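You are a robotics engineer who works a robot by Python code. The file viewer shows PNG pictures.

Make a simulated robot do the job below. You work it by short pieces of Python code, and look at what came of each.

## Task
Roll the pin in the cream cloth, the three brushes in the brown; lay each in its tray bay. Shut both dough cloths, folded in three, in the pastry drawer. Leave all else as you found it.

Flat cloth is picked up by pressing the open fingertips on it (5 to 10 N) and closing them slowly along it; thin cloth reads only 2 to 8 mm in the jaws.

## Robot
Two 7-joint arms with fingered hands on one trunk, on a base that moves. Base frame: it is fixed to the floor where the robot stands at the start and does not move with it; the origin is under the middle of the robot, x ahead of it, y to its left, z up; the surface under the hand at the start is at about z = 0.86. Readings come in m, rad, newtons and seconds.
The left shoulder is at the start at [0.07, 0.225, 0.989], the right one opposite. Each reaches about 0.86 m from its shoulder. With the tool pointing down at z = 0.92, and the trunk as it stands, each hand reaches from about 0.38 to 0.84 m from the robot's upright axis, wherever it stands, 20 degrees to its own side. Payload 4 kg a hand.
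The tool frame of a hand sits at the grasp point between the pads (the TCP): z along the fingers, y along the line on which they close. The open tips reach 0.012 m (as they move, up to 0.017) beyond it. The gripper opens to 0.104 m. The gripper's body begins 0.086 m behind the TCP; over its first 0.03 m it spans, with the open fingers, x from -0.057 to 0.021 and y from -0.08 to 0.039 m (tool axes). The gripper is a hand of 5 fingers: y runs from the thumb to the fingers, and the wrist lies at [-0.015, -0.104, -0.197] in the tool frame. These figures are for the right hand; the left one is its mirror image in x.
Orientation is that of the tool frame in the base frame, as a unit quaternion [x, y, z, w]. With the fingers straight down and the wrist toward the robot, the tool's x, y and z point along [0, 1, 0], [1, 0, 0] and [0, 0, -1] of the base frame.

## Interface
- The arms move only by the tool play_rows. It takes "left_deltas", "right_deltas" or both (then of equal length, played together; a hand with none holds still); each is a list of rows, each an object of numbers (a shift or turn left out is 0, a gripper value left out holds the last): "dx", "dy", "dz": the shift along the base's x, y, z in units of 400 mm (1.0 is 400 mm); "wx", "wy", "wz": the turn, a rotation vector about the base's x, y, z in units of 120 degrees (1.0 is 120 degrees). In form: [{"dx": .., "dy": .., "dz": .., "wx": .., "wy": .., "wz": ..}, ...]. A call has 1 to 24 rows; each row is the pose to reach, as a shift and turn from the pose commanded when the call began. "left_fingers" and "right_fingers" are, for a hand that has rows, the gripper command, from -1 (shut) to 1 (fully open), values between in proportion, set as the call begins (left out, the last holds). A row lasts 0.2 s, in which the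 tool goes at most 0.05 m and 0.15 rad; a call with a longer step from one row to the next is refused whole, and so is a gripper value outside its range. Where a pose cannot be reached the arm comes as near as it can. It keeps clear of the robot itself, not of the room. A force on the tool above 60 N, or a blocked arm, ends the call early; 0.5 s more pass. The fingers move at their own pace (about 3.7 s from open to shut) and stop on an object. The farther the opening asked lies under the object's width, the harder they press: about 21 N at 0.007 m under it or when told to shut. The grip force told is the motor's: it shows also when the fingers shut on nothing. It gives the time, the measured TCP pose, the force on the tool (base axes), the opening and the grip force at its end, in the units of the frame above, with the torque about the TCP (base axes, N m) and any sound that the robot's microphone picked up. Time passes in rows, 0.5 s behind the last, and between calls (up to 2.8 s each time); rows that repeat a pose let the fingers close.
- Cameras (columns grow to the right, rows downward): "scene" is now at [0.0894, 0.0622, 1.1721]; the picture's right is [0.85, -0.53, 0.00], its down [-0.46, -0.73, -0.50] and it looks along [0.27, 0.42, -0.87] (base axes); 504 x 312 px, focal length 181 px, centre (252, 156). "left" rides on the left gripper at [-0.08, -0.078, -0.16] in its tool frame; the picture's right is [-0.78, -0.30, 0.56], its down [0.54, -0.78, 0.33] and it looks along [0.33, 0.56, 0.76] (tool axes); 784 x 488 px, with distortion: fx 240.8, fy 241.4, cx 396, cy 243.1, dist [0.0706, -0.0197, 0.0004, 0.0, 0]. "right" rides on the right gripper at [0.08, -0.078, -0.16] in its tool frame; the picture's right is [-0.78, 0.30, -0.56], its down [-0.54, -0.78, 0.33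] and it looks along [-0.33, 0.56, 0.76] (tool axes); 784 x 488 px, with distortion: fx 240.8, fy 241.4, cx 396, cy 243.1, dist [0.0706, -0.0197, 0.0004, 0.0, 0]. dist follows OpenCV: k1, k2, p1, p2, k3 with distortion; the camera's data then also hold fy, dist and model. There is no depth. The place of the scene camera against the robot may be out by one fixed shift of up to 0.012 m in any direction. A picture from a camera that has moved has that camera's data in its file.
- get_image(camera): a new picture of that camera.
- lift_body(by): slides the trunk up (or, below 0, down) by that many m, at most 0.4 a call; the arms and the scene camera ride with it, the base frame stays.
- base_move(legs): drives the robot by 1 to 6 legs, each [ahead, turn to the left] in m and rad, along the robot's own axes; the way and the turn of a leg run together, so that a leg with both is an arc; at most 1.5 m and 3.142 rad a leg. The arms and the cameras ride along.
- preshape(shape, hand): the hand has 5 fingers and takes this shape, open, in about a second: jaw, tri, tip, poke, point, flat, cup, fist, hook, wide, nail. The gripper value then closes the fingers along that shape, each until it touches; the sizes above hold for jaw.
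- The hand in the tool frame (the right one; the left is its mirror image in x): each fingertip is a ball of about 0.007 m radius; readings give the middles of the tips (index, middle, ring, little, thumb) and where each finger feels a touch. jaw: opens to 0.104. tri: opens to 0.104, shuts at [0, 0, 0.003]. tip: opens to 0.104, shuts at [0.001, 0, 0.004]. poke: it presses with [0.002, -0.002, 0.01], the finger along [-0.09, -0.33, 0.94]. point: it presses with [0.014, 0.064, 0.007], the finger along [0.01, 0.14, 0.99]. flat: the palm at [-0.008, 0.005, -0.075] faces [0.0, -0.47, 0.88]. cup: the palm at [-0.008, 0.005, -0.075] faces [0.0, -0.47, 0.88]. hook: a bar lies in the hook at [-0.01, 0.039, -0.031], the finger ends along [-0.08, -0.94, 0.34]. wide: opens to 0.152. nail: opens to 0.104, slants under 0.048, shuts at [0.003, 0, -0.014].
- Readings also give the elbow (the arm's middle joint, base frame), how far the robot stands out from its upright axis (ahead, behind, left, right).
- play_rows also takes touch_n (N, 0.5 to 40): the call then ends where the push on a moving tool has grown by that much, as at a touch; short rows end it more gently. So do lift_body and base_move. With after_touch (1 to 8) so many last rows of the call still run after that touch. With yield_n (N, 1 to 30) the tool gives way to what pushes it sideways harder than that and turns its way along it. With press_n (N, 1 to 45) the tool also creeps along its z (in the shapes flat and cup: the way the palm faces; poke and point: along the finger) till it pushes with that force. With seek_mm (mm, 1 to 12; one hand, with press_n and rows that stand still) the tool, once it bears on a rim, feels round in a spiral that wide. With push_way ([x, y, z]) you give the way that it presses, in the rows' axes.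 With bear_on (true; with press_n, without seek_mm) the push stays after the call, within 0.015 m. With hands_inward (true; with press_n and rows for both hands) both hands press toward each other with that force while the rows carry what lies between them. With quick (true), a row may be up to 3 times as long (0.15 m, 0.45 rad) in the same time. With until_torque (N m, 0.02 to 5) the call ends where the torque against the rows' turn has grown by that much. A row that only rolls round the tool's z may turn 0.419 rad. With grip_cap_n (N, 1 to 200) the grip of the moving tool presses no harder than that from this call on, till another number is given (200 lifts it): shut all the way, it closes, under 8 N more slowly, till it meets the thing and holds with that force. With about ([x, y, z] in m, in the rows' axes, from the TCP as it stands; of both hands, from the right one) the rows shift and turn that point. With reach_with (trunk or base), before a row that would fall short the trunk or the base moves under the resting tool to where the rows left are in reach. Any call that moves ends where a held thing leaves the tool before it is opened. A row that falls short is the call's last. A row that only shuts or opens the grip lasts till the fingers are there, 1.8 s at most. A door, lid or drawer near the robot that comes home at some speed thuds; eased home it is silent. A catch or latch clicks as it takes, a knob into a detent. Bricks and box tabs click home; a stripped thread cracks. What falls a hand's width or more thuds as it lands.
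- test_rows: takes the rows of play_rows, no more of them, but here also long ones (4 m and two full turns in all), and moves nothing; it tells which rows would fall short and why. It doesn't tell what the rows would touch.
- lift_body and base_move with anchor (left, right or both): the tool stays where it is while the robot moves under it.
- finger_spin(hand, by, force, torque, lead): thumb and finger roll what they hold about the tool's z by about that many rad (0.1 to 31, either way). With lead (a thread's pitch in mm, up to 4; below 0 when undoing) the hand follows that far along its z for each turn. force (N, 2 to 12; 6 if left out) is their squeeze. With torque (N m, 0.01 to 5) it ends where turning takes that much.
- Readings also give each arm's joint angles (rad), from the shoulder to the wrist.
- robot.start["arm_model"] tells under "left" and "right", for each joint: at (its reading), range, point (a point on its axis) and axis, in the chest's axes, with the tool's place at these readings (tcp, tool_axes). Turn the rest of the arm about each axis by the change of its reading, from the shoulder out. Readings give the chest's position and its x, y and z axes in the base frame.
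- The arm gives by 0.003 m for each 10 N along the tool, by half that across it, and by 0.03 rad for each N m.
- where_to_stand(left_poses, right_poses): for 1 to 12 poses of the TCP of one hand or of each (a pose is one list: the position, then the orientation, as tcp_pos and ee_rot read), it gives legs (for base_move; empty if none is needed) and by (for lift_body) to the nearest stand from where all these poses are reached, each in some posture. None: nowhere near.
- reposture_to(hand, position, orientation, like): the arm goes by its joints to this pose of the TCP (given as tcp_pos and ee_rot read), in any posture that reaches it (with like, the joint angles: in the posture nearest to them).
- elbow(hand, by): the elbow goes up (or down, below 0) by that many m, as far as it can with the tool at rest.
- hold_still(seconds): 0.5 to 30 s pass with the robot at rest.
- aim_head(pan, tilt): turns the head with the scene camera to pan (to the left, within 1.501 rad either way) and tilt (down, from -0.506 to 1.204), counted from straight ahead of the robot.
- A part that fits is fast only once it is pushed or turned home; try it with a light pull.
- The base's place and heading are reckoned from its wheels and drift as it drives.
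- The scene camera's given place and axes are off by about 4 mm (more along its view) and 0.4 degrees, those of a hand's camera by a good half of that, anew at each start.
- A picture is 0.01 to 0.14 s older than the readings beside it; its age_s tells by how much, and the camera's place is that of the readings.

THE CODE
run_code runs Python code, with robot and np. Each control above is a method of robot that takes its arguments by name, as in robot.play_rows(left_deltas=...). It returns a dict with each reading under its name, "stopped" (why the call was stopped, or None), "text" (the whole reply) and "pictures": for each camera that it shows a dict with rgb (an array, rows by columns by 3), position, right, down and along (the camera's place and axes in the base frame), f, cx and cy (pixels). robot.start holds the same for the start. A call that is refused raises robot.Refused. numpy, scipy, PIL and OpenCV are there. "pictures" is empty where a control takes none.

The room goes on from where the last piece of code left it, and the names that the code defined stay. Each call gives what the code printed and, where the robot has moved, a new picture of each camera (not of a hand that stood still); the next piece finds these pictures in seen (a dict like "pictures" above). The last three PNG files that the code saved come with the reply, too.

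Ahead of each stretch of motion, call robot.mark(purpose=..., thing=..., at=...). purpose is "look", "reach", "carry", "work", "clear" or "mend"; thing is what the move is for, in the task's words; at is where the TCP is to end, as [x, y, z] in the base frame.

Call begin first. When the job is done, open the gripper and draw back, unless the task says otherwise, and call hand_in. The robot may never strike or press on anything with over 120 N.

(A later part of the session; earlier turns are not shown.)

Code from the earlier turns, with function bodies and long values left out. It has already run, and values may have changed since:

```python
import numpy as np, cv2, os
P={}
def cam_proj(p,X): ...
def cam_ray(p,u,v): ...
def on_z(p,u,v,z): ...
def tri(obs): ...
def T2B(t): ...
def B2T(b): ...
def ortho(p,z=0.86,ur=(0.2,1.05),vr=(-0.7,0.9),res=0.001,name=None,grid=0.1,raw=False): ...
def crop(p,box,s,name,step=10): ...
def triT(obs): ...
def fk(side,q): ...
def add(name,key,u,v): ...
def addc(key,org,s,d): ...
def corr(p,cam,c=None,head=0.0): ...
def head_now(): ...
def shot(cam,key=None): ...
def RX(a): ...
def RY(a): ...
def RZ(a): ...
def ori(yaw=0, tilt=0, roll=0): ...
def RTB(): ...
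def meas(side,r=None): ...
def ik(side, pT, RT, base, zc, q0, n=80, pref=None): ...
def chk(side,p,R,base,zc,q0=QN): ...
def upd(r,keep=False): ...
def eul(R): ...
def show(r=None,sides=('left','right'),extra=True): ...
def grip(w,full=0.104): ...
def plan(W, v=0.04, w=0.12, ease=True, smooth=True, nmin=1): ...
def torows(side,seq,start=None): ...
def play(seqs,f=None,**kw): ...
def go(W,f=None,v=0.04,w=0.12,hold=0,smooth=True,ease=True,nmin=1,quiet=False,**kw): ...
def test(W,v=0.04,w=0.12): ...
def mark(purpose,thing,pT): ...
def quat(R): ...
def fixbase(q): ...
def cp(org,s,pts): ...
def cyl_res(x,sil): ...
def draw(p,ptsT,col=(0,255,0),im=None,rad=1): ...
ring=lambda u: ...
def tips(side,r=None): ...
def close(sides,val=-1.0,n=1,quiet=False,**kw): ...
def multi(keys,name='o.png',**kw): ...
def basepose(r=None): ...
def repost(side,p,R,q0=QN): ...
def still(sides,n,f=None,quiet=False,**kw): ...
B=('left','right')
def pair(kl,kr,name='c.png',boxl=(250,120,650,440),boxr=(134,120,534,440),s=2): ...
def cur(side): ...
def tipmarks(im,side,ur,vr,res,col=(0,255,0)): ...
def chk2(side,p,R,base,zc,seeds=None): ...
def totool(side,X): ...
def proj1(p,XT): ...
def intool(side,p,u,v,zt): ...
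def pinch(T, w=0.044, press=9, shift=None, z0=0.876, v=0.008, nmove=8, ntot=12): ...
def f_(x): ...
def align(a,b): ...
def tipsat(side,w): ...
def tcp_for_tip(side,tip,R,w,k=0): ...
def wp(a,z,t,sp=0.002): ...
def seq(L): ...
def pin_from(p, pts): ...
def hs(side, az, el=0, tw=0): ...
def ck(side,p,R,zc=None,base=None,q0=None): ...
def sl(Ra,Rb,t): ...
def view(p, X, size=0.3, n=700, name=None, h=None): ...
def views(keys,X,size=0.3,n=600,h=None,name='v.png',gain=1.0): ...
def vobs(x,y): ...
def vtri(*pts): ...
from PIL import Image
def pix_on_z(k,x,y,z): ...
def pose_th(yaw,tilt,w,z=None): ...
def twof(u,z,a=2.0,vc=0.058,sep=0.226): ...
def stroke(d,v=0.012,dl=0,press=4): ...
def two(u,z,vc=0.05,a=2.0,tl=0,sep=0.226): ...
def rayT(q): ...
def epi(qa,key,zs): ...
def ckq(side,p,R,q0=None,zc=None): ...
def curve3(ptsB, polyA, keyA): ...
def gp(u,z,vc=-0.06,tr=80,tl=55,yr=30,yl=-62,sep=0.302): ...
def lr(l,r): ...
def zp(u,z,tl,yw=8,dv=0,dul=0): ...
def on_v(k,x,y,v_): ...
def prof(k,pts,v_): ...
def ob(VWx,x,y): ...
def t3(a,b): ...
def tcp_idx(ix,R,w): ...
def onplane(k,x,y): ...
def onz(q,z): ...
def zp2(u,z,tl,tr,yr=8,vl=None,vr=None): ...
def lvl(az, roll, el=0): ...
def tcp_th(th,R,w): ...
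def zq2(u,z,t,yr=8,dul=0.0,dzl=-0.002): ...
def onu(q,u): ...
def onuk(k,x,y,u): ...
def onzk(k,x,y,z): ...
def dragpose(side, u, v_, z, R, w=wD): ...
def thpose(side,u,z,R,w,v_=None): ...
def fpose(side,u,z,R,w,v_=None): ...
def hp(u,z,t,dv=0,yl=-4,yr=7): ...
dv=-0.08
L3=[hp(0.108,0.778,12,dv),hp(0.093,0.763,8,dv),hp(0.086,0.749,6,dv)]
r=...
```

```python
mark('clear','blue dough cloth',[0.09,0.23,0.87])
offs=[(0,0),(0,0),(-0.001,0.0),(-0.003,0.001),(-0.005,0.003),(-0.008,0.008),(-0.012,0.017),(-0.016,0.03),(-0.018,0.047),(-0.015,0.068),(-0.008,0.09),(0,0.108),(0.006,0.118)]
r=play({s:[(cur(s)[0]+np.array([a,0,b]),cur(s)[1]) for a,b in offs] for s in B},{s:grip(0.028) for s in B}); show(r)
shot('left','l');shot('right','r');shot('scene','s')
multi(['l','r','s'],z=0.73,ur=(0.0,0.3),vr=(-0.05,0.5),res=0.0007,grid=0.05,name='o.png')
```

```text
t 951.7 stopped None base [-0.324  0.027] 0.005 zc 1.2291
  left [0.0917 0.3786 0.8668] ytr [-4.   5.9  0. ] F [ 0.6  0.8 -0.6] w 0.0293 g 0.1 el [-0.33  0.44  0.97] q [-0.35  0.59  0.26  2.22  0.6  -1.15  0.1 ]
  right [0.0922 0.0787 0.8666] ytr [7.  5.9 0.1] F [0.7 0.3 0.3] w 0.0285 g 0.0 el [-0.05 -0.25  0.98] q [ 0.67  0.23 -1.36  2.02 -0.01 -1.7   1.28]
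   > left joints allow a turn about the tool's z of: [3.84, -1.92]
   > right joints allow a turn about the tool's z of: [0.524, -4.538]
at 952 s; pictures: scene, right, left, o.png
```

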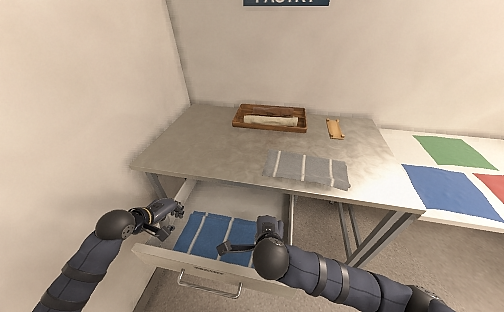

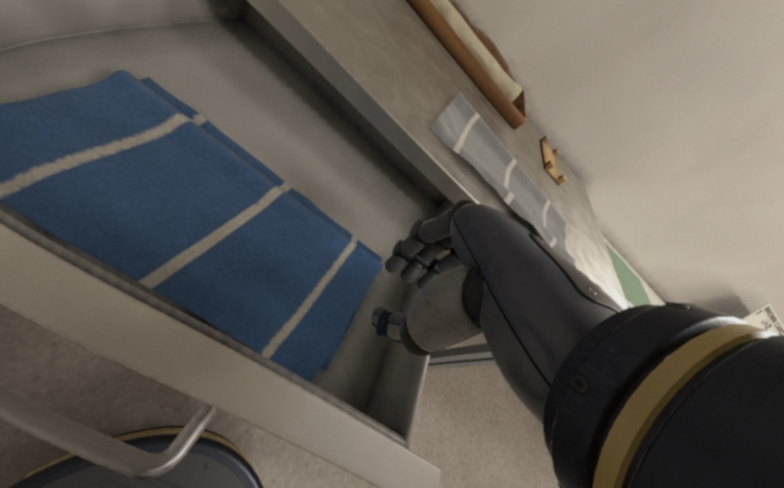

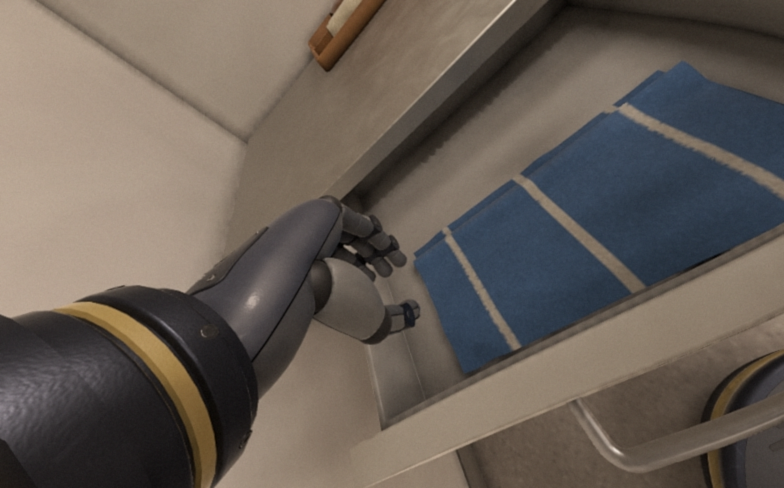

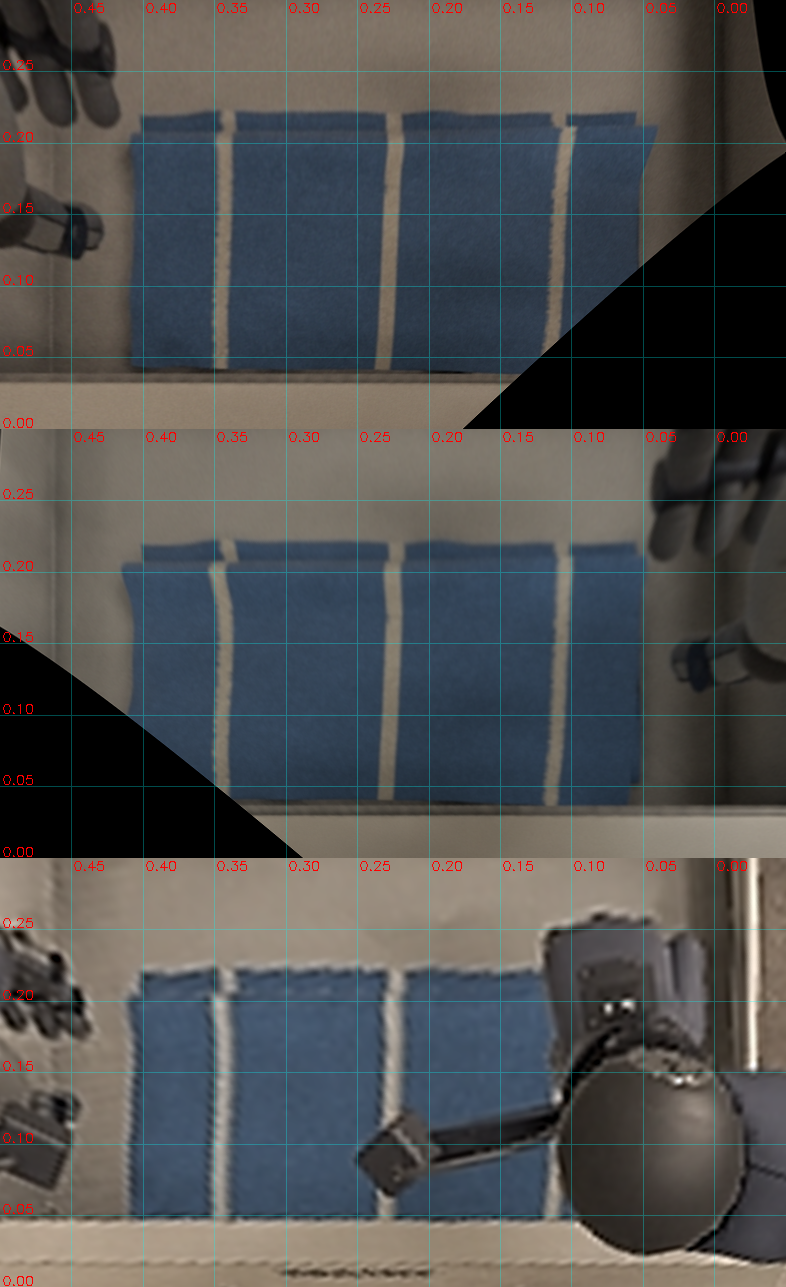

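```python
wD=0.07; RDl=ori(-10,-12); RDr=ori(2,-12)
tl_=dragpose('left',0.445,0.088,0.91,RDl,wD); tr_=dragpose('right',0.42,-0.208,0.91,RDr,wD)
print((tipsat('left',wD)@RDl.T+tl_).round(3)); print((tipsat('right',wD)@RDr.T+tr_).round(3))
W={'left':[([0.16,0.32,0.925],ori(-6,8)),([0.31,0.17,0.95],ori(-9,-2)),(tl_,RDl)],'right':[([0.16,0.01,0.925],ori(5,8)),([0.30,-0.135,0.95],ori(3,-2)),(tr_,RDr)]}
r=test(W,v=0.035)
if 'every row is in reach' in r['text']:
    mark('reach','grey dough cloth',(tl_+tr_)/2)
    r=go(W,f={s:grip(wD) for s in B},v=0.035)
    shot('left','l');shot('right','r');shot('scene','s')
    multi(['l','r'],z=0.865,ur=(0.28,0.6),vr=(-0.32,0.2),res=0.0006,grid=0.05,name='o.png')
```

```text
[[0.444 0.08  0.91 ]
 [0.446 0.096 0.91 ]
 [0.451 0.112 0.913]
 [0.456 0.127 0.93 ]
 [0.363 0.1   0.929]]
[[ 0.42  -0.2    0.91 ]
 [ 0.42  -0.216  0.91 ]
 [ 0.423 -0.233  0.913]
 [ 0.425 -0.248  0.93 ]
 [ 0.337 -0.208  0.929]]
TEST 14 every row is in reach
left fingertips at the last pose, as now bent (base frame): [[0.374, 0.215, 0.914], [0.371, 0.232, 0.914], [0.37, 0.248, 0.918], [0.372, 0.265, 0.929], [0.331, 0.215, 0.924]]
right fingertips at the last pose, as now bent (base frame): [[0.443, -0.06, 0.914], [0.45, -0.076, 0.914], [0.455, -0.091, 0.918], [0.466, -0.104, 0.929], [0.406, -0.081, 0.924]]
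t 955.0 stopped None base [-0.324  0.027] 0.005 zc 1.2292
  left [0.4052 0.0918 0.9227] ytr [-10.  -12.   -0.1] F [ 1.3 -0.   1.3] w 0.069 g 0.1 el [0.06 0.22 1.11] q [ 1.16 -0.06 -0.59  0.62  0.43 -1.27  0.22]
  right [ 0.3792 -0.2076  0.922 ] ytr [  2.2 -12.2   0.1] F [-0.6 -1.2  1.1] w 0.069 g 0.0 el [ 0.03 -0.33  1.11] q [ 1.11  0.46 -0.91  1.03  0.84 -1.3   0.36]
   > left joints allow a turn about the tool's z of: [0.524, -0.524]
   > right joints allow a turn about the tool's z of: [1.222, -0.873]
at 955 s; pictures: scene, right, left, o.png
```

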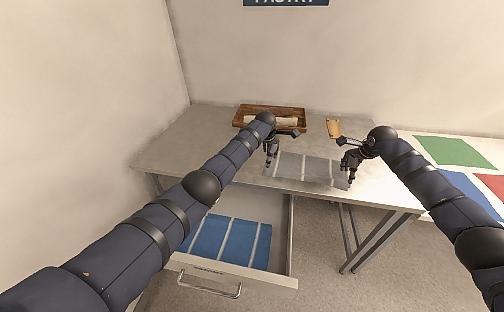

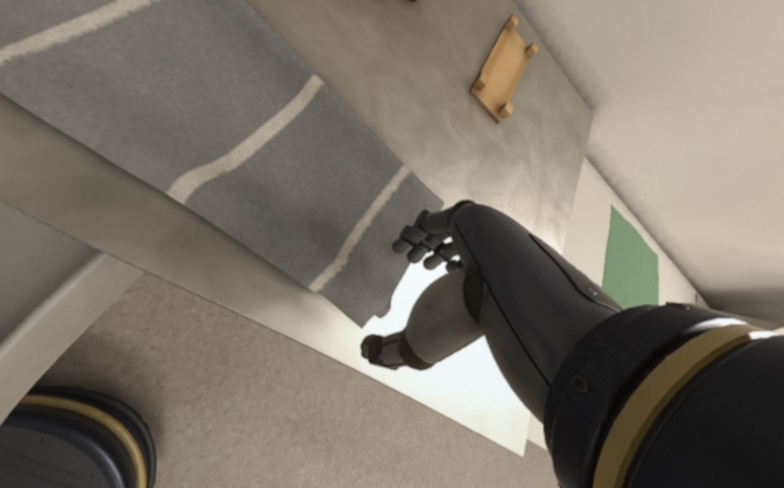

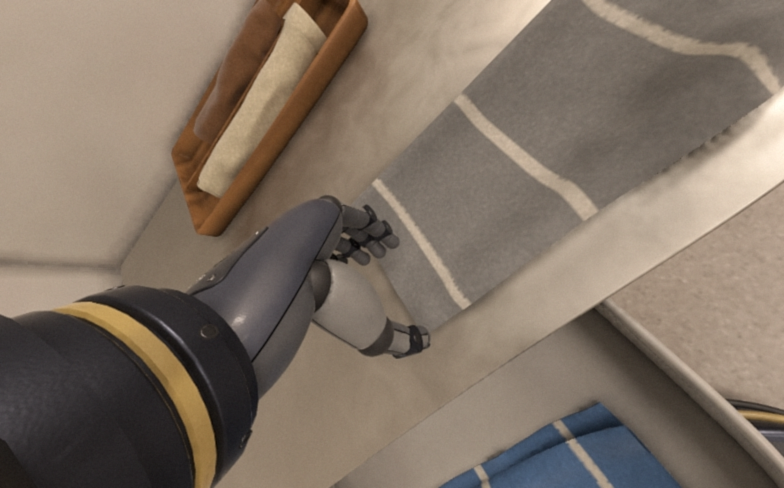

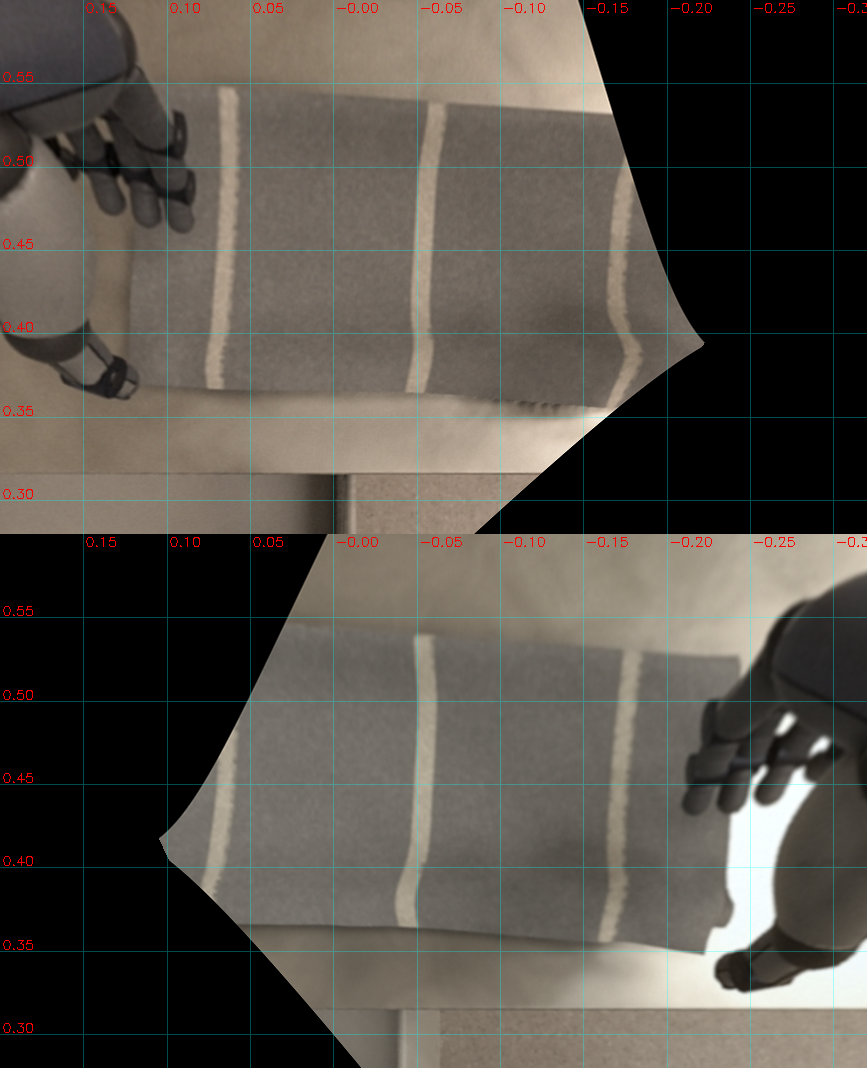

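```python
mark('work','grey dough cloth',[0.30,-0.06,0.882])
r=go({s:[(cur(s)[0]+np.array([0,0.003 if s=='right' else 0,-0.038]),cur(s)[1])] for s in B},v=0.011,quiet=True)
r=still(B,4,press_n=7,push_way=[0,0,-1],quiet=True)
for s in B: print(s,tips(s)[[0,1,4]].round(4).tolist(),r.get(s+'_touch'),r[s+'_wrist_force'])
D={'left':0.101,'right':0.081}
fr=[0.05,0.14,0.26,0.39,0.52,0.65,0.77,0.88,0.96,1.0,1.0]
r=play({s:[(cur(s)[0]+np.array([-D[s]*a,0,0]),cur(s)[1]) for a in fr] for s in B},press_n=7,push_way=[0,0,-1]); show(r)
for s in B: print(s,tips(s)[[0,1,4]].round(4).tolist())
shot('left','l');shot('right','r');shot('scene','s')
multi(['l','r','s'],z=0.862,ur=(0.22,0.5),vr=(-0.32,0.2),res=0.0007,grid=0.05,name='o.png')
```

```text
left [[0.4437, 0.0785, 0.8698], [0.4466, 0.0966, 0.8707], [0.3641, 0.0991, 0.8873]] None [2.1, 0.0, 5.7]
right [[0.4199, -0.1969, 0.8697], [0.4201, -0.2143, 0.8697], [0.3365, -0.2056, 0.8884]] None [1.5, -0.7, 6.3]
t 960.0 stopped None base [-0.324  0.027] 0.005 zc 1.2284
  left [0.3048 0.0911 0.8822] ytr [ -9.9 -10.9  -0.1] F [2.  0.6 9.7] w 0.0714 g 0.2 el [0.01 0.31 1.03] q [ 0.89  0.21 -0.84  1.31  0.52 -1.43  0.54]
  right [ 0.2993 -0.2045  0.8824] ytr [  2.  -11.3  -0.1] F [ 1.4 -0.7  6.1] w 0.0694 g 0.0 el [-0.03 -0.38  1.06] q [ 0.89  0.64 -0.89  1.45  0.77 -1.32  0.57]
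   > left joints allow a turn about the tool's z of: [1.396, -1.396]
   > right joints allow a turn about the tool's z of: [1.92, -1.571]
left [[0.3433, 0.0781, 0.8698], [0.3462, 0.0952, 0.8697], [0.263, 0.0985, 0.8875]]
right [[0.3399, -0.1971, 0.8702], [0.3402, -0.2145, 0.8702], [0.2564, -0.2056, 0.8883]]
at 960 s; pictures: scene, right, left, o.png
```

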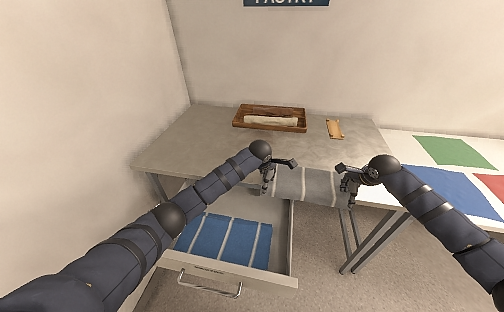

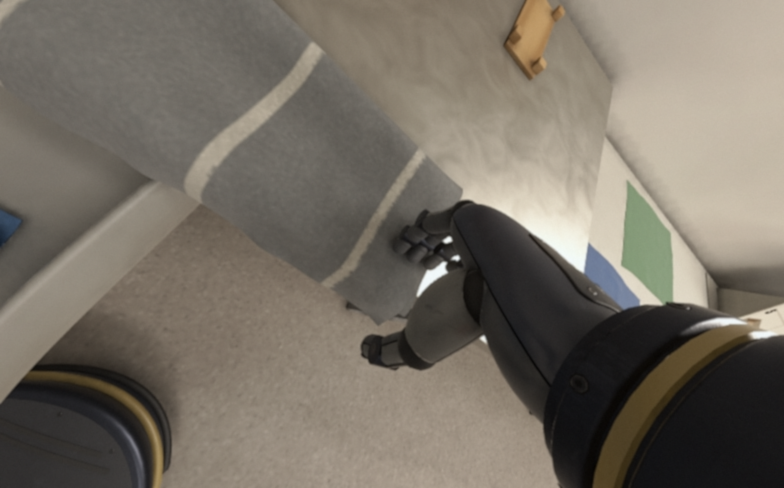

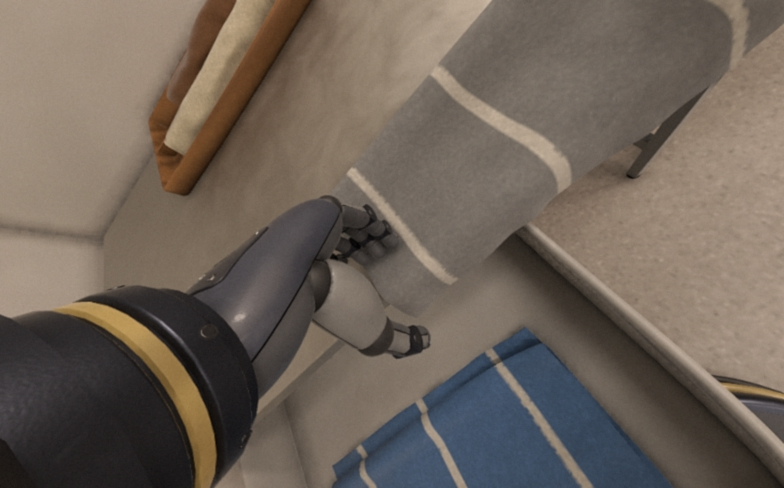

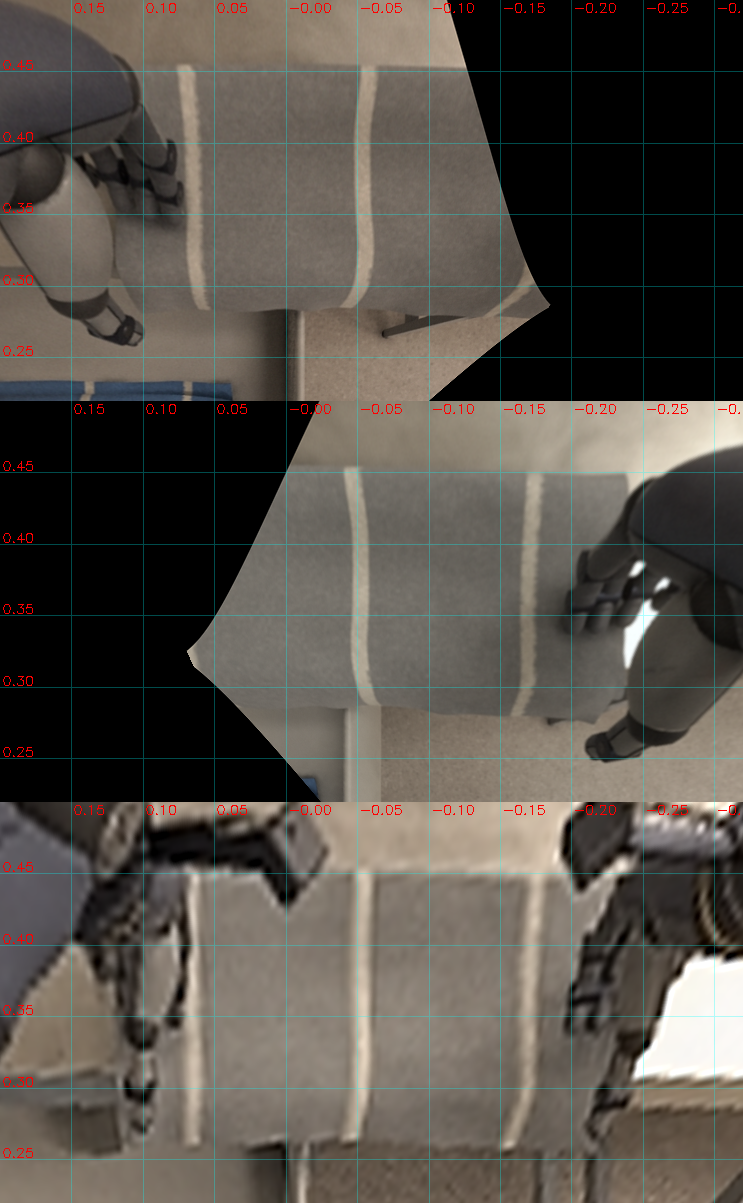

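```python
print('s2',triT([(P['l'],563,190),(P['r'],193,200)]),'s3',triT([(P['l'],733,68),(P['r'],327,287)]))
wS=0.082
RG={'left':ori(-6,50),'right':ori(3,50)}; VG={'left':0.094,'right':-0.203}
W={}
for s in B:
    p,R=cur(s)
    W[s]=[fpose(s,0.342,0.884,R,wS),fpose(s,0.339,0.886,sl(R,RG[s],0.33),wS),fpose(s,0.339,0.886,sl(R,RG[s],0.66),wS),fpose(s,0.343,0.885,RG[s],wS),fpose(s,0.360,0.885,RG[s],wS)]
    print(s,[(tipsat(s,wS)[4]@q[1].T+q[0]).round(3).tolist() for q in W[s]])
r=test(W,v=0.012,w=0.1)
if 'every row is in reach' in r['text']:
    mark('reach','grey dough cloth',[0.298,-0.055,0.868])
    r=go(W,f={s:grip(wS) for s in B},v=0.009,w=0.1)
    for s in B: print(s,tips(s)[[0,1,4]].round(4).tolist())
    shot('left','l');shot('right','r');shot('scene','s')
    im1=views(['l'],[0.295,0.085,0.84],size=0.12,n=600,name='v.png',gain=1.6)
    im2=views(['r'],[0.295,-0.195,0.84],size=0.12,n=600,name='v.png',gain=1.6)
    Image.fromarray(np.hstack([im1,im2])).save('v.png')
```

```text
s2 (array([ 0.2918, -0.0512,  0.8292]), array([1.2, 1.3])) s3 (array([ 0.2851, -0.1699,  0.8236]), array([0.3, 0.2]))
left [[0.248, 0.102, 0.904], [0.244, 0.101, 0.872], [0.254, 0.099, 0.84], [0.28, 0.097, 0.812], [0.297, 0.097, 0.812]]
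right [[0.247, -0.205, 0.904], [0.243, -0.205, 0.872], [0.254, -0.205, 0.84], [0.28, -0.205, 0.812], [0.297, -0.205, 0.812]]
TEST 15 every row is in reach
left fingertips at the last pose, as now bent (base frame): [[0.308, 0.196, 0.875], [0.304, 0.213, 0.875], [0.298, 0.228, 0.877], [0.286, 0.241, 0.887], [0.252, 0.19, 0.811]]
right fingertips at the last pose, as now bent (base frame): [[0.4, -0.069, 0.876], [0.406, -0.085, 0.876], [0.411, -0.101, 0.879], [0.407, -0.119, 0.888], [0.35, -0.096, 0.812]]
t 964.0 stopped None base [-0.324  0.027] 0.005 zc 1.2288
  left [0.3256 0.0955 0.8455] ytr [-6.4 49.2  0.4] F [ 1.8 -1.5  1.5] w 0.0811 g 0.0 el [-0.14  0.32  0.93] q [ 0.32  0.24 -0.75  1.44 -1.12 -0.56  1.54]
  right [ 0.3256 -0.203   0.8465] ytr [ 2.7 49.2  0.6] F [ 0.9 -0.5  0. ] w 0.0815 g 0.1 el [-0.19 -0.32  0.93] q [ 0.14  0.4  -0.36  1.52 -1.05 -0.26  1.5 ]
   > left joints allow a turn about the tool's z of: [5.585, -0.873]
   > right joints allow a turn about the tool's z of: [1.222, -5.236]
left [[0.3588, 0.0857, 0.8792], [0.3614, 0.1026, 0.8795], [0.2961, 0.0986, 0.8065]]
right [[0.3599, -0.1949, 0.8802], [0.3608, -0.212, 0.8798], [0.2959, -0.2043, 0.807]]
at 964 s; pictures: scene, right, left, v.png
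```

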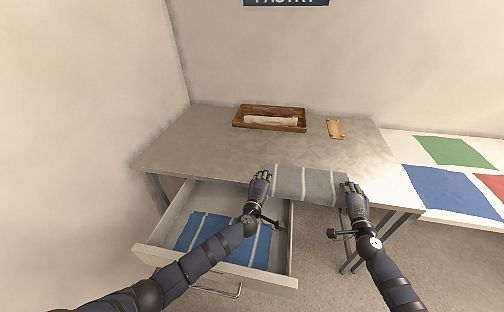

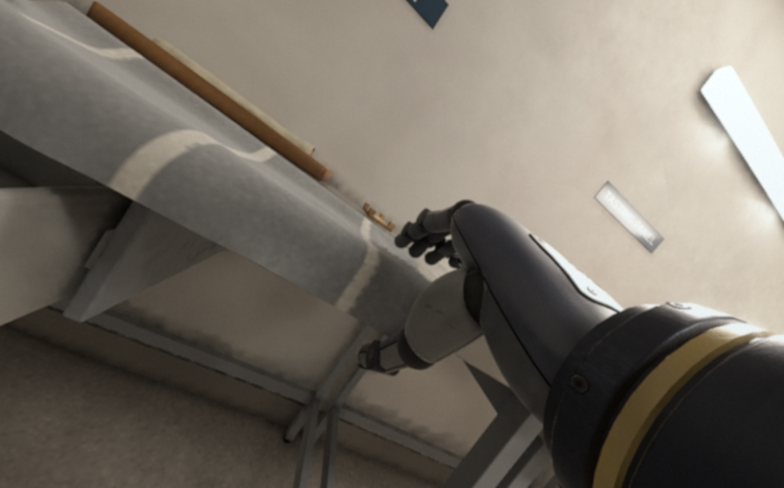

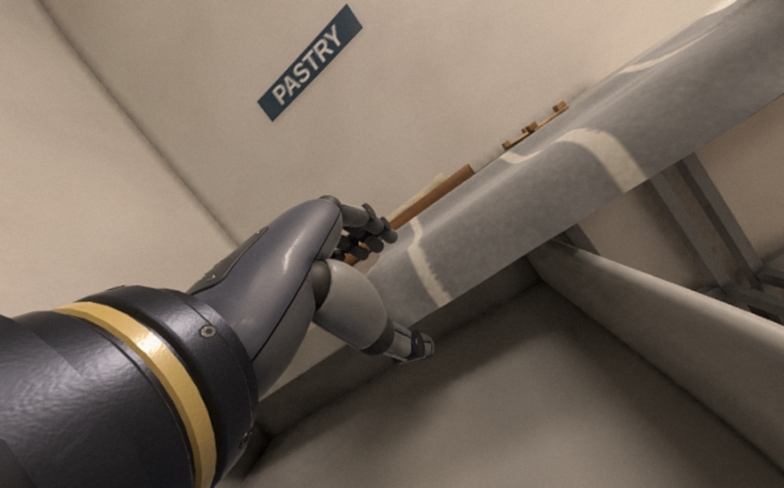

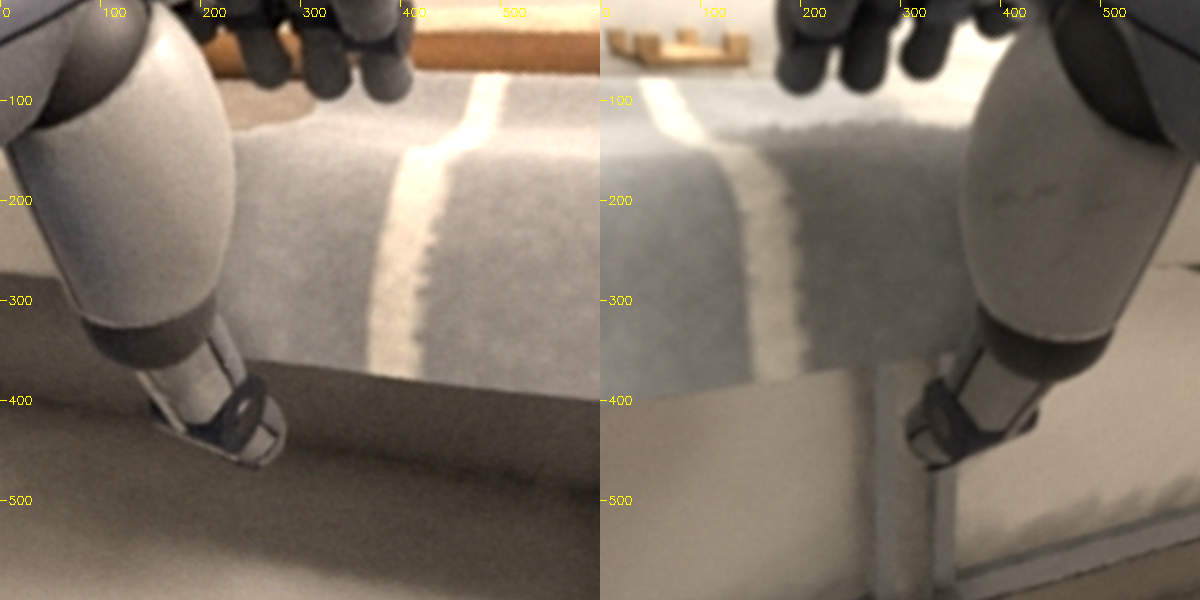

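```python
print('s2',triT([(P['l'],633,186),(P['r'],122,195)]), onuk('l',445,303,0.288), onuk('r',343,309,0.288))
RG={'left':ori(-6,58),'right':ori(3,58)}; wG=0.066
W={s:[thpose(s,0.300,0.816,sl(cur(s)[1],RG[s],0.6),0.074),thpose(s,0.303,0.819,RG[s],wG),thpose(s,0.3025,0.834,RG[s],wG),thpose(s,0.301,0.849,RG[s],wG)] for s in B}
r=test(W,v=0.007,w=0.04)
if 'every row is in reach' in r['text']:
    r=go(W,f={s:grip(wG) for s in B},v=0.006,w=0.04)
    for s in B: print(s,tips(s)[[0,1,4]].round(4).tolist())
    shot('left','l');shot('right','r');shot('scene','s')
    im1=views(['l'],[0.295,0.085,0.855],size=0.12,n=600,name='v.png',gain=1.6)
    im2=views(['r'],[0.295,-0.195,0.855],size=0.12,n=600,name='v.png',gain=1.6)
    Image.fromarray(np.hstack([im1,im2])).save('v.png')
```

```text
s2 (array([ 0.293 , -0.0511,  0.8297]), array([1.8, 2. ])) [0.288 0.064 0.83 ] [ 0.288 -0.169  0.832]
TEST 10 every row is in reach
left fingertips at the last pose, as now bent (base frame): [[0.302, 0.193, 0.923], [0.298, 0.209, 0.923], [0.292, 0.224, 0.925], [0.276, 0.237, 0.934], [0.25, 0.187, 0.842]]
right fingertips at the last pose, as now bent (base frame): [[0.394, -0.071, 0.924], [0.4, -0.087, 0.924], [0.403, -0.104, 0.926], [0.398, -0.122, 0.935], [0.348, -0.096, 0.842]]
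t 966.2 stopped None base [-0.324  0.027] 0.005 zc 1.2292
  left [0.3202 0.0933 0.8853] ytr [-5.2 57.7 -0.7] F [ 3.1 -1.8 -1. ] w 0.0659 g 0.2 el [-0.15  0.32  0.92] q [ 0.29  0.24 -0.74  1.5  -1.36 -0.59  1.72]
  right [ 0.3211 -0.2033  0.8853] ytr [ 3.3 58.  -0.4] F [-0.3 -1.8 -1.1] w 0.0659 g 0.1 el [-0.2  -0.31  0.92] q [ 0.1   0.38 -0.31  1.57 -1.57 -0.26  1.94]
   > left joints allow a turn about the tool's z of: [2.269, -0.873]
   > right joints allow a turn about the tool's z of: [1.047, -2.094]
left [[0.344, 0.0858, 0.917], [0.3457, 0.1013, 0.917], [0.3011, 0.0952, 0.8495]]
right [[0.3446, -0.1957, 0.918], [0.3465, -0.2131, 0.9172], [0.3016, -0.2041, 0.8487]]
at 966 s; pictures: scene, right, left, v.png
```

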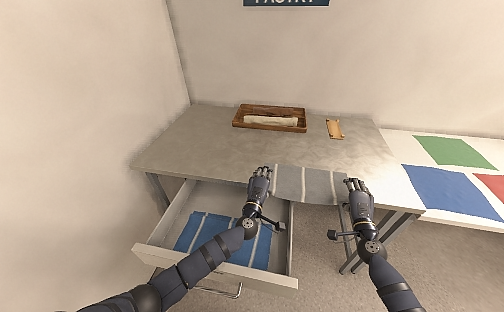

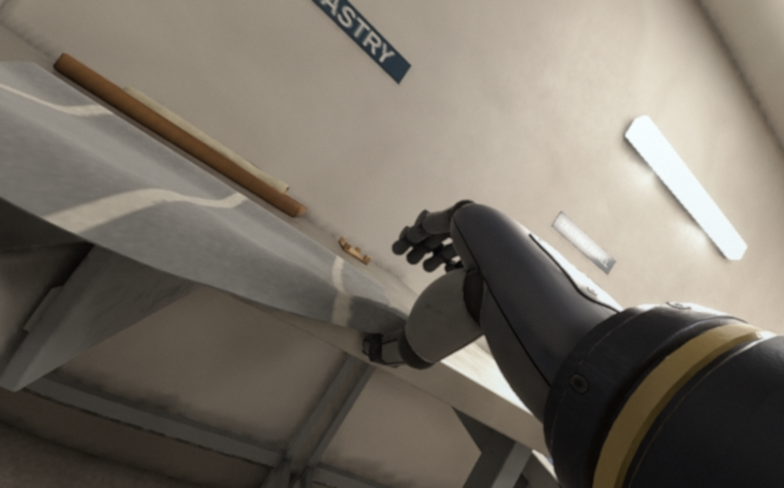

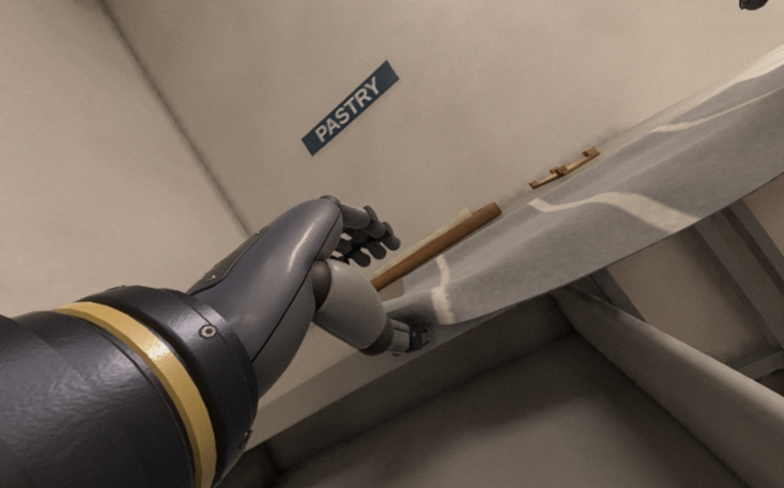

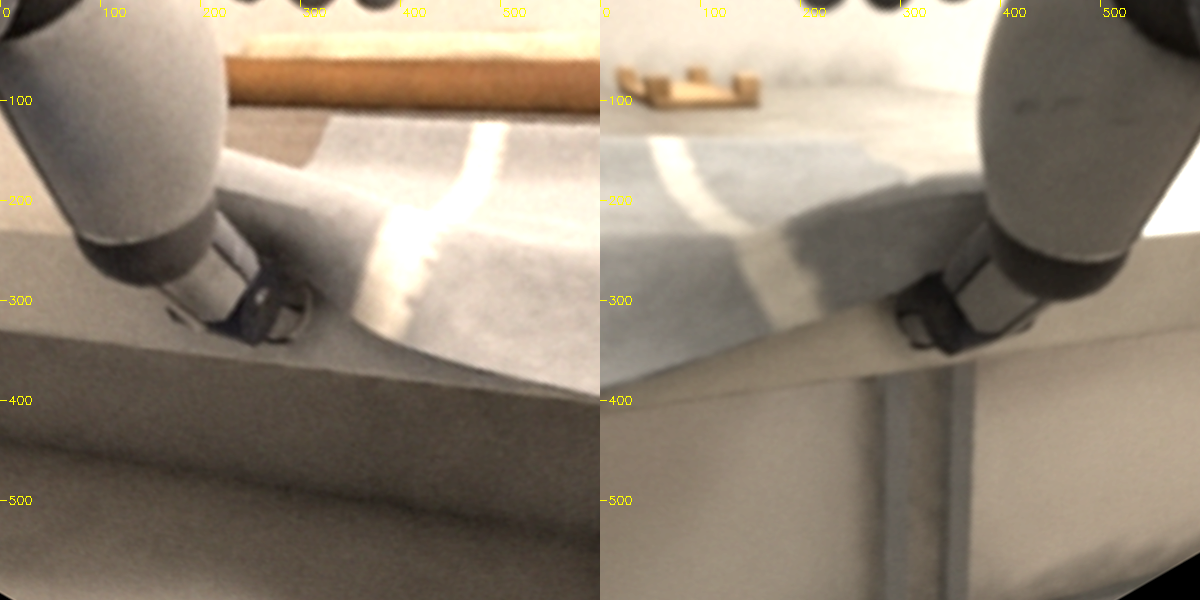

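```python
_=views(['l','s'],[0.295,0.09,0.862],size=0.07,n=750,name='v.png',gain=1.5)
_=views(['r'],[0.295,-0.2,0.862],size=0.07,n=750,name='w.png',gain=1.7)
```

```text
at 966 s; pictures: v.png, w.png
```

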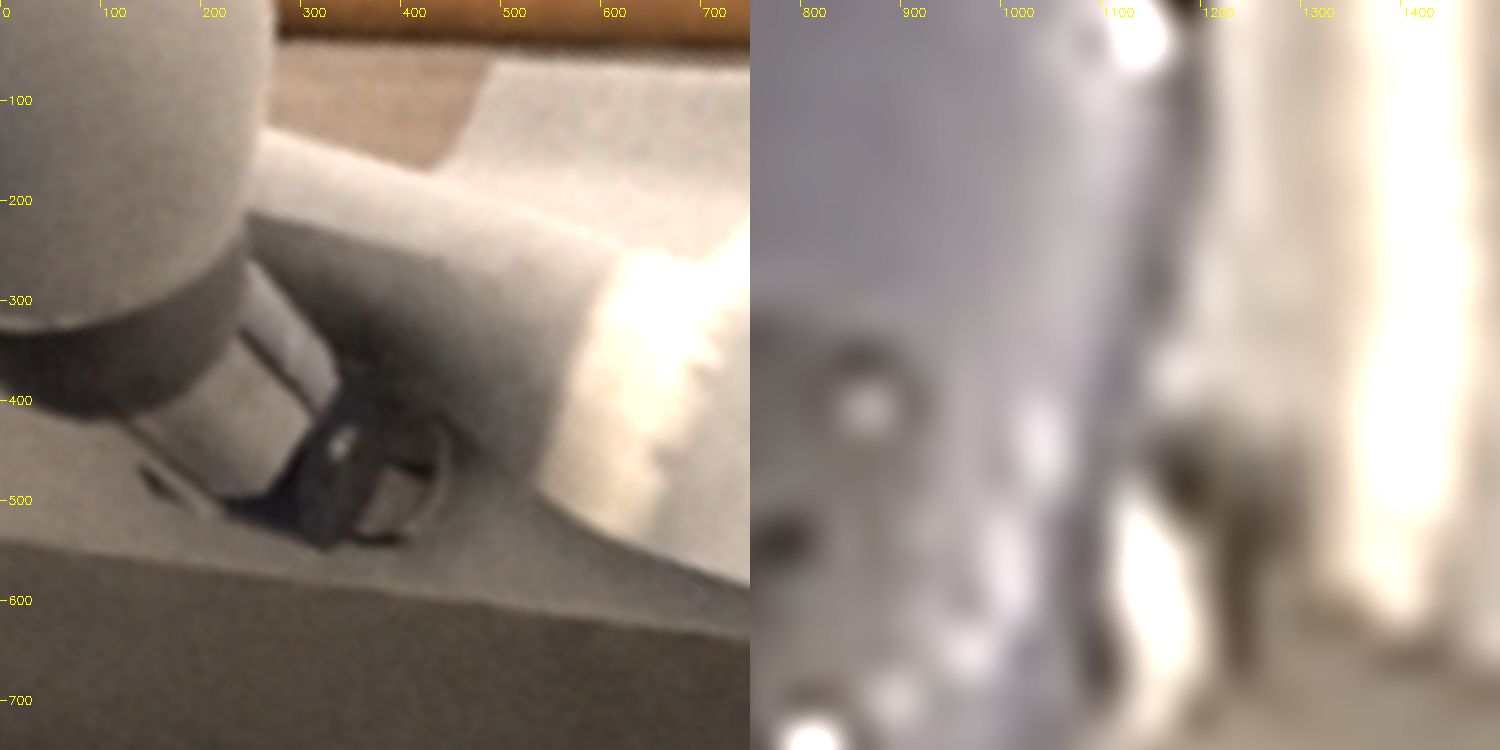

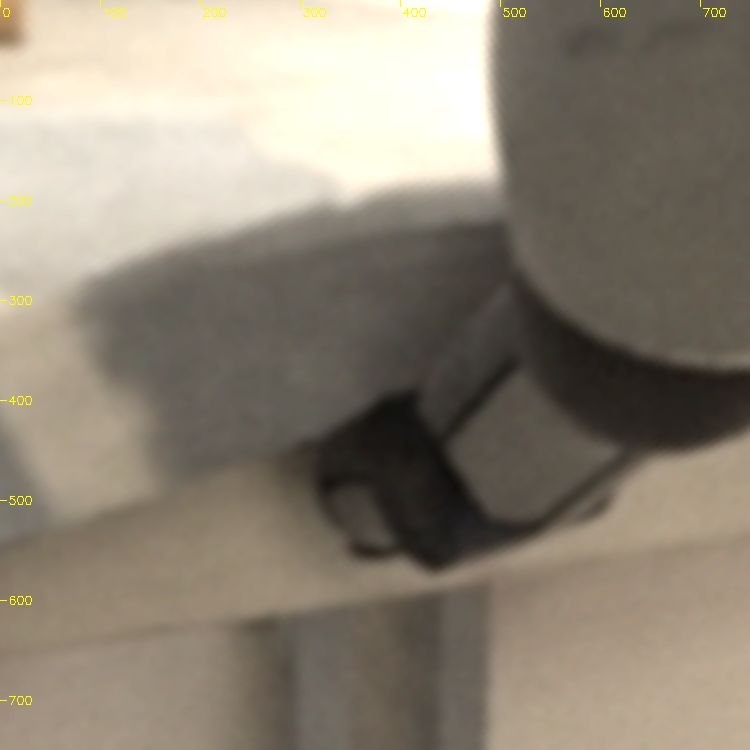

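```python
RG={'left':ori(-6,70),'right':ori(3,70)}; wG=0.04
W={s:[thpose(s,0.296,0.857,sl(cur(s)[1],RG[s],0.5),0.053),thpose(s,0.291,0.866,RG[s],wG)] for s in B}
for s in B: print(W[s][-1][0].round(3),(W[s][-1][0]+RG[s]@np.array([0,-0.104,-0.197])).round(3))
r=test(W,v=0.007,w=0.04)
if 'every row is in reach' in r['text']:
    r=go(W,f={s:grip(wG) for s in B},v=0.006,w=0.045,hold=1)
    for s in B: print(s,tips(s)[[0,1,4]].round(4).tolist())
    shot('left','l');shot('right','r');shot('scene','s')
    im1=views(['l'],[0.29,0.088,0.872],size=0.08,n=700,name='v.png',gain=1.5)
    im2=views(['r'],[0.29,-0.198,0.872],size=0.08,n=700,name='v.png',gain=1.6)
    Image.fromarray(np.hstack([im1,im2])).save('v.png')
```

```text
[0.298 0.094 0.893] [0.079 0.117 0.863]
[ 0.298 -0.203  0.893] [ 0.078 -0.215  0.863]
TEST 7 every row is in reach
left fingertips at the last pose, as now bent (base frame): [[0.27, 0.183, 0.929], [0.266, 0.2, 0.929], [0.259, 0.215, 0.931], [0.245, 0.227, 0.937], [0.241, 0.183, 0.853]]
right fingertips at the last pose, as now bent (base frame): [[0.361, -0.083, 0.929], [0.368, -0.098, 0.929], [0.371, -0.116, 0.931], [0.366, -0.132, 0.937], [0.337, -0.099, 0.854]]
t 967.9 stopped None base [-0.324  0.027] 0.005 zc 1.2292
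  left [0.2984 0.0937 0.8927] ytr [-7.  70.2  1.2] F [ 4.7 -2.4  0.2] w 0.0406 g 0.0 el [-0.15  0.33  0.93] q [ 0.29  0.29 -0.86  1.43 -1.77 -0.78  2.13]
  right [ 0.2978 -0.2027  0.8933] ytr [ 3.4 69.8 -0.7] F [-0.7 -0.4 -0.7] w 0.039 g 0.0 el [-0.2  -0.35  0.94] q [ 0.11  0.51 -0.53  1.52 -1.96 -0.62  2.44]
   > left joints allow a turn about the tool's z of: [5.236, -1.222]
   > right joints allow a turn about the tool's z of: [1.571, -4.887]
left [[0.3101, 0.0855, 0.9166], [0.3119, 0.1038, 0.9162], [0.2914, 0.094, 0.8656]]
right [[0.3099, -0.1958, 0.9175], [0.3119, -0.2125, 0.917], [0.291, -0.2031, 0.8654]]
at 968 s; pictures: scene, right, left, v.png
```

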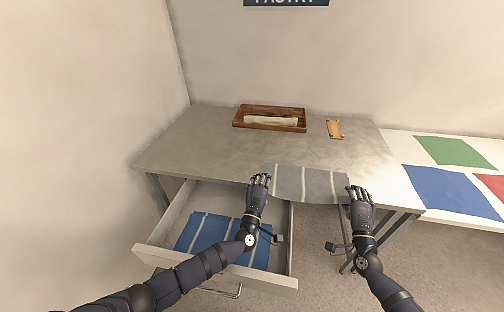

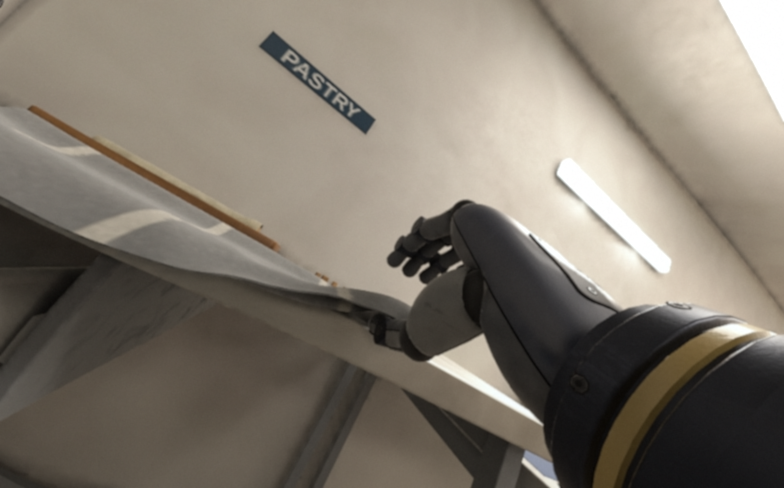

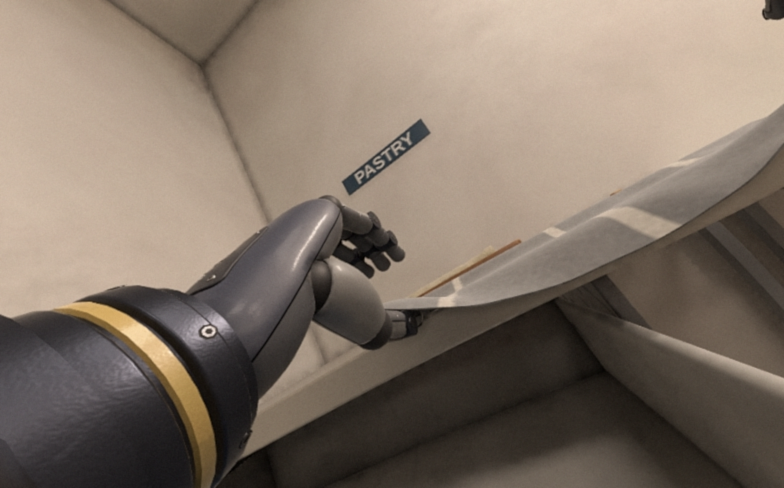

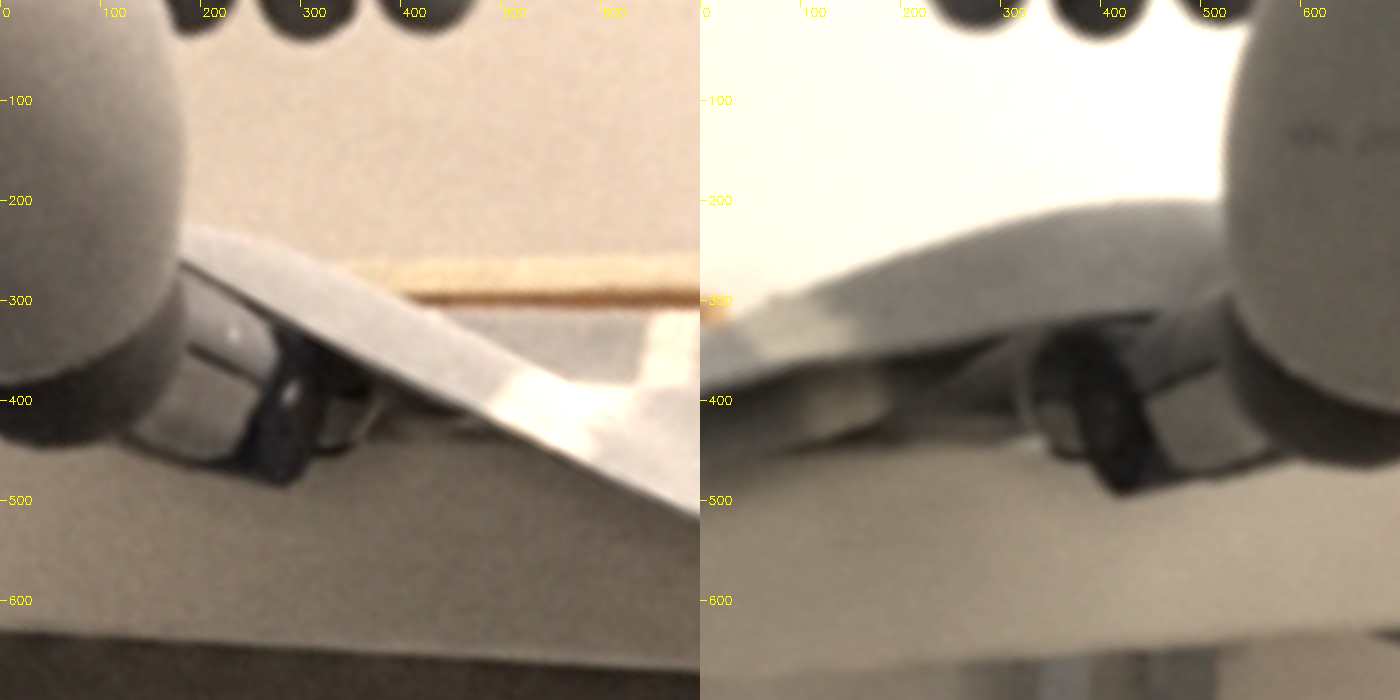

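```python
rows={}
for s in B:
    p,R=cur(s)
    th=[(0.293,0.861),(0.297,0.858),(0.300,0.857),(0.301,0.858)]+[(0.301,0.859+0.001*i) for i in range(3)]+[(0.301,0.861)]*4
    ws=[max(0.0,0.04-0.0056*(i+1)-0.003) for i in range(11)]
    rows[s]=[thpose(s,a,b,R,w_) for (a,b),w_ in zip(th,ws)]
    print(s,[q[0].round(3).tolist() for q in rows[s]])
r=play(rows,{s:-1 for s in B}); show(r)
for s in B: print(s,np.round(r[s+'_fingertips'],4)[[0,1,2,4]].tolist())
mark('carry','grey dough cloth',[0.11,0.23,0.76])
vL,vR=0.095,-0.204
r=go(seq([hp(0.306,0.887,64,0,-6,3),hp(0.318,0.918,54,0,-5,4)]),v=0.01,w=0.07)
shot('left','l');shot('right','r');shot('scene','s')
im1=views(['l'],[0.32,0.08,0.90],size=0.14,n=600,name='v.png',gain=1.5)
im2=views(['r'],[0.32,-0.19,0.90],size=0.14,n=600,name='v.png',gain=1.6)
Image.fromarray(np.hstack([im1,im2])).save('v.png')
```

```text
left [[0.298, 0.094, 0.884], [0.301, 0.094, 0.879], [0.303, 0.094, 0.875], [0.303, 0.094, 0.873], [0.302, 0.094, 0.872], [0.301, 0.094, 0.87], [0.301, 0.094, 0.87], [0.301, 0.094, 0.87], [0.301, 0.094, 0.87], [0.301, 0.094, 0.87], [0.301, 0.094, 0.87]]
right [[0.299, -0.203, 0.884], [0.302, -0.203, 0.879], [0.304, -0.203, 0.875], [0.304, -0.203, 0.873], [0.303, -0.203, 0.872], [0.302, -0.203, 0.87], [0.301, -0.203, 0.87], [0.301, -0.203, 0.87], [0.301, -0.203, 0.87], [0.301, -0.203, 0.87], [0.301, -0.203, 0.87]]
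t 970.8 stopped None base [-0.324  0.027] 0.005 zc 1.2292
  left [0.3029 0.095  0.8767] ytr [-6.6 71.   0.9] F [ 2.2 -1.2  0.9] w 0.0 g 21.2 el [-0.14  0.33  0.93] q [ 0.32  0.28 -0.9   1.33 -1.82 -0.83  2.22]
  right [ 0.2998 -0.2031  0.8705] ytr [ 3.5 69.9 -0.7] F [ 0.2 -1.1  2. ] w 0.0 g 21.0 el [-0.19 -0.35  0.94] q [ 0.15  0.5  -0.59  1.42 -2.01 -0.69  2.52]
   > left_mean force: [2.37, -0.16, 0.96]
   > right_mean force: [0.43, -0.96, 1.67]
   > left joints allow a turn about the tool's z of: [5.236, -1.222]
   > right joints allow a turn about the tool's z of: [1.571, -4.887]
   > the left forearm leant on something, up to 35 N
   > hardest press of base, trunk or arm so far: 35 N
left [[-0.0066, 0.0035, 0.0041], [0.0099, 0.0045, 0.0058], [0.0275, 0.0002, 0.001], [0.001, -0.0092, 0.0033]]
right [[0.0071, 0.0038, 0.0045], [-0.013, 0.004, 0.0048], [-0.028, 0.0014, 0.0011], [0.0009, -0.0114, 0.0036]]
t 972.6 stopped None base [-0.324  0.027] 0.005 zc 1.2285
  left [0.3165 0.0947 0.9112] ytr [-5.4 53.2 -0.1] F [ 1.  -3.2 -0.1] w 0.0 g 20.6 el [-0.15  0.32  0.92] q [ 0.28  0.24 -0.68  1.64 -1.01 -0.6   1.33]
  right [ 0.3193 -0.203   0.9168] ytr [ 3.4 54.3  0.7] F [-0.2 -1.3 -1.3] w 0.0 g 20.6 el [-0.19 -0.35  0.94] q [ 0.15  0.51 -0.4   1.71 -0.91 -0.35  1.43]
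   > left joints allow a turn about the tool's z of: [2.094, -0.698]
   > right joints allow a turn about the tool's z of: [1.222, -5.236]
   > the left forearm leant on something, up to 34 N
   > hardest press of base, trunk or arm so far: 35 N
at 973 s; hardest press of base, trunk or arm so far: 35 N; pictures: scene, right, left, v.png
```

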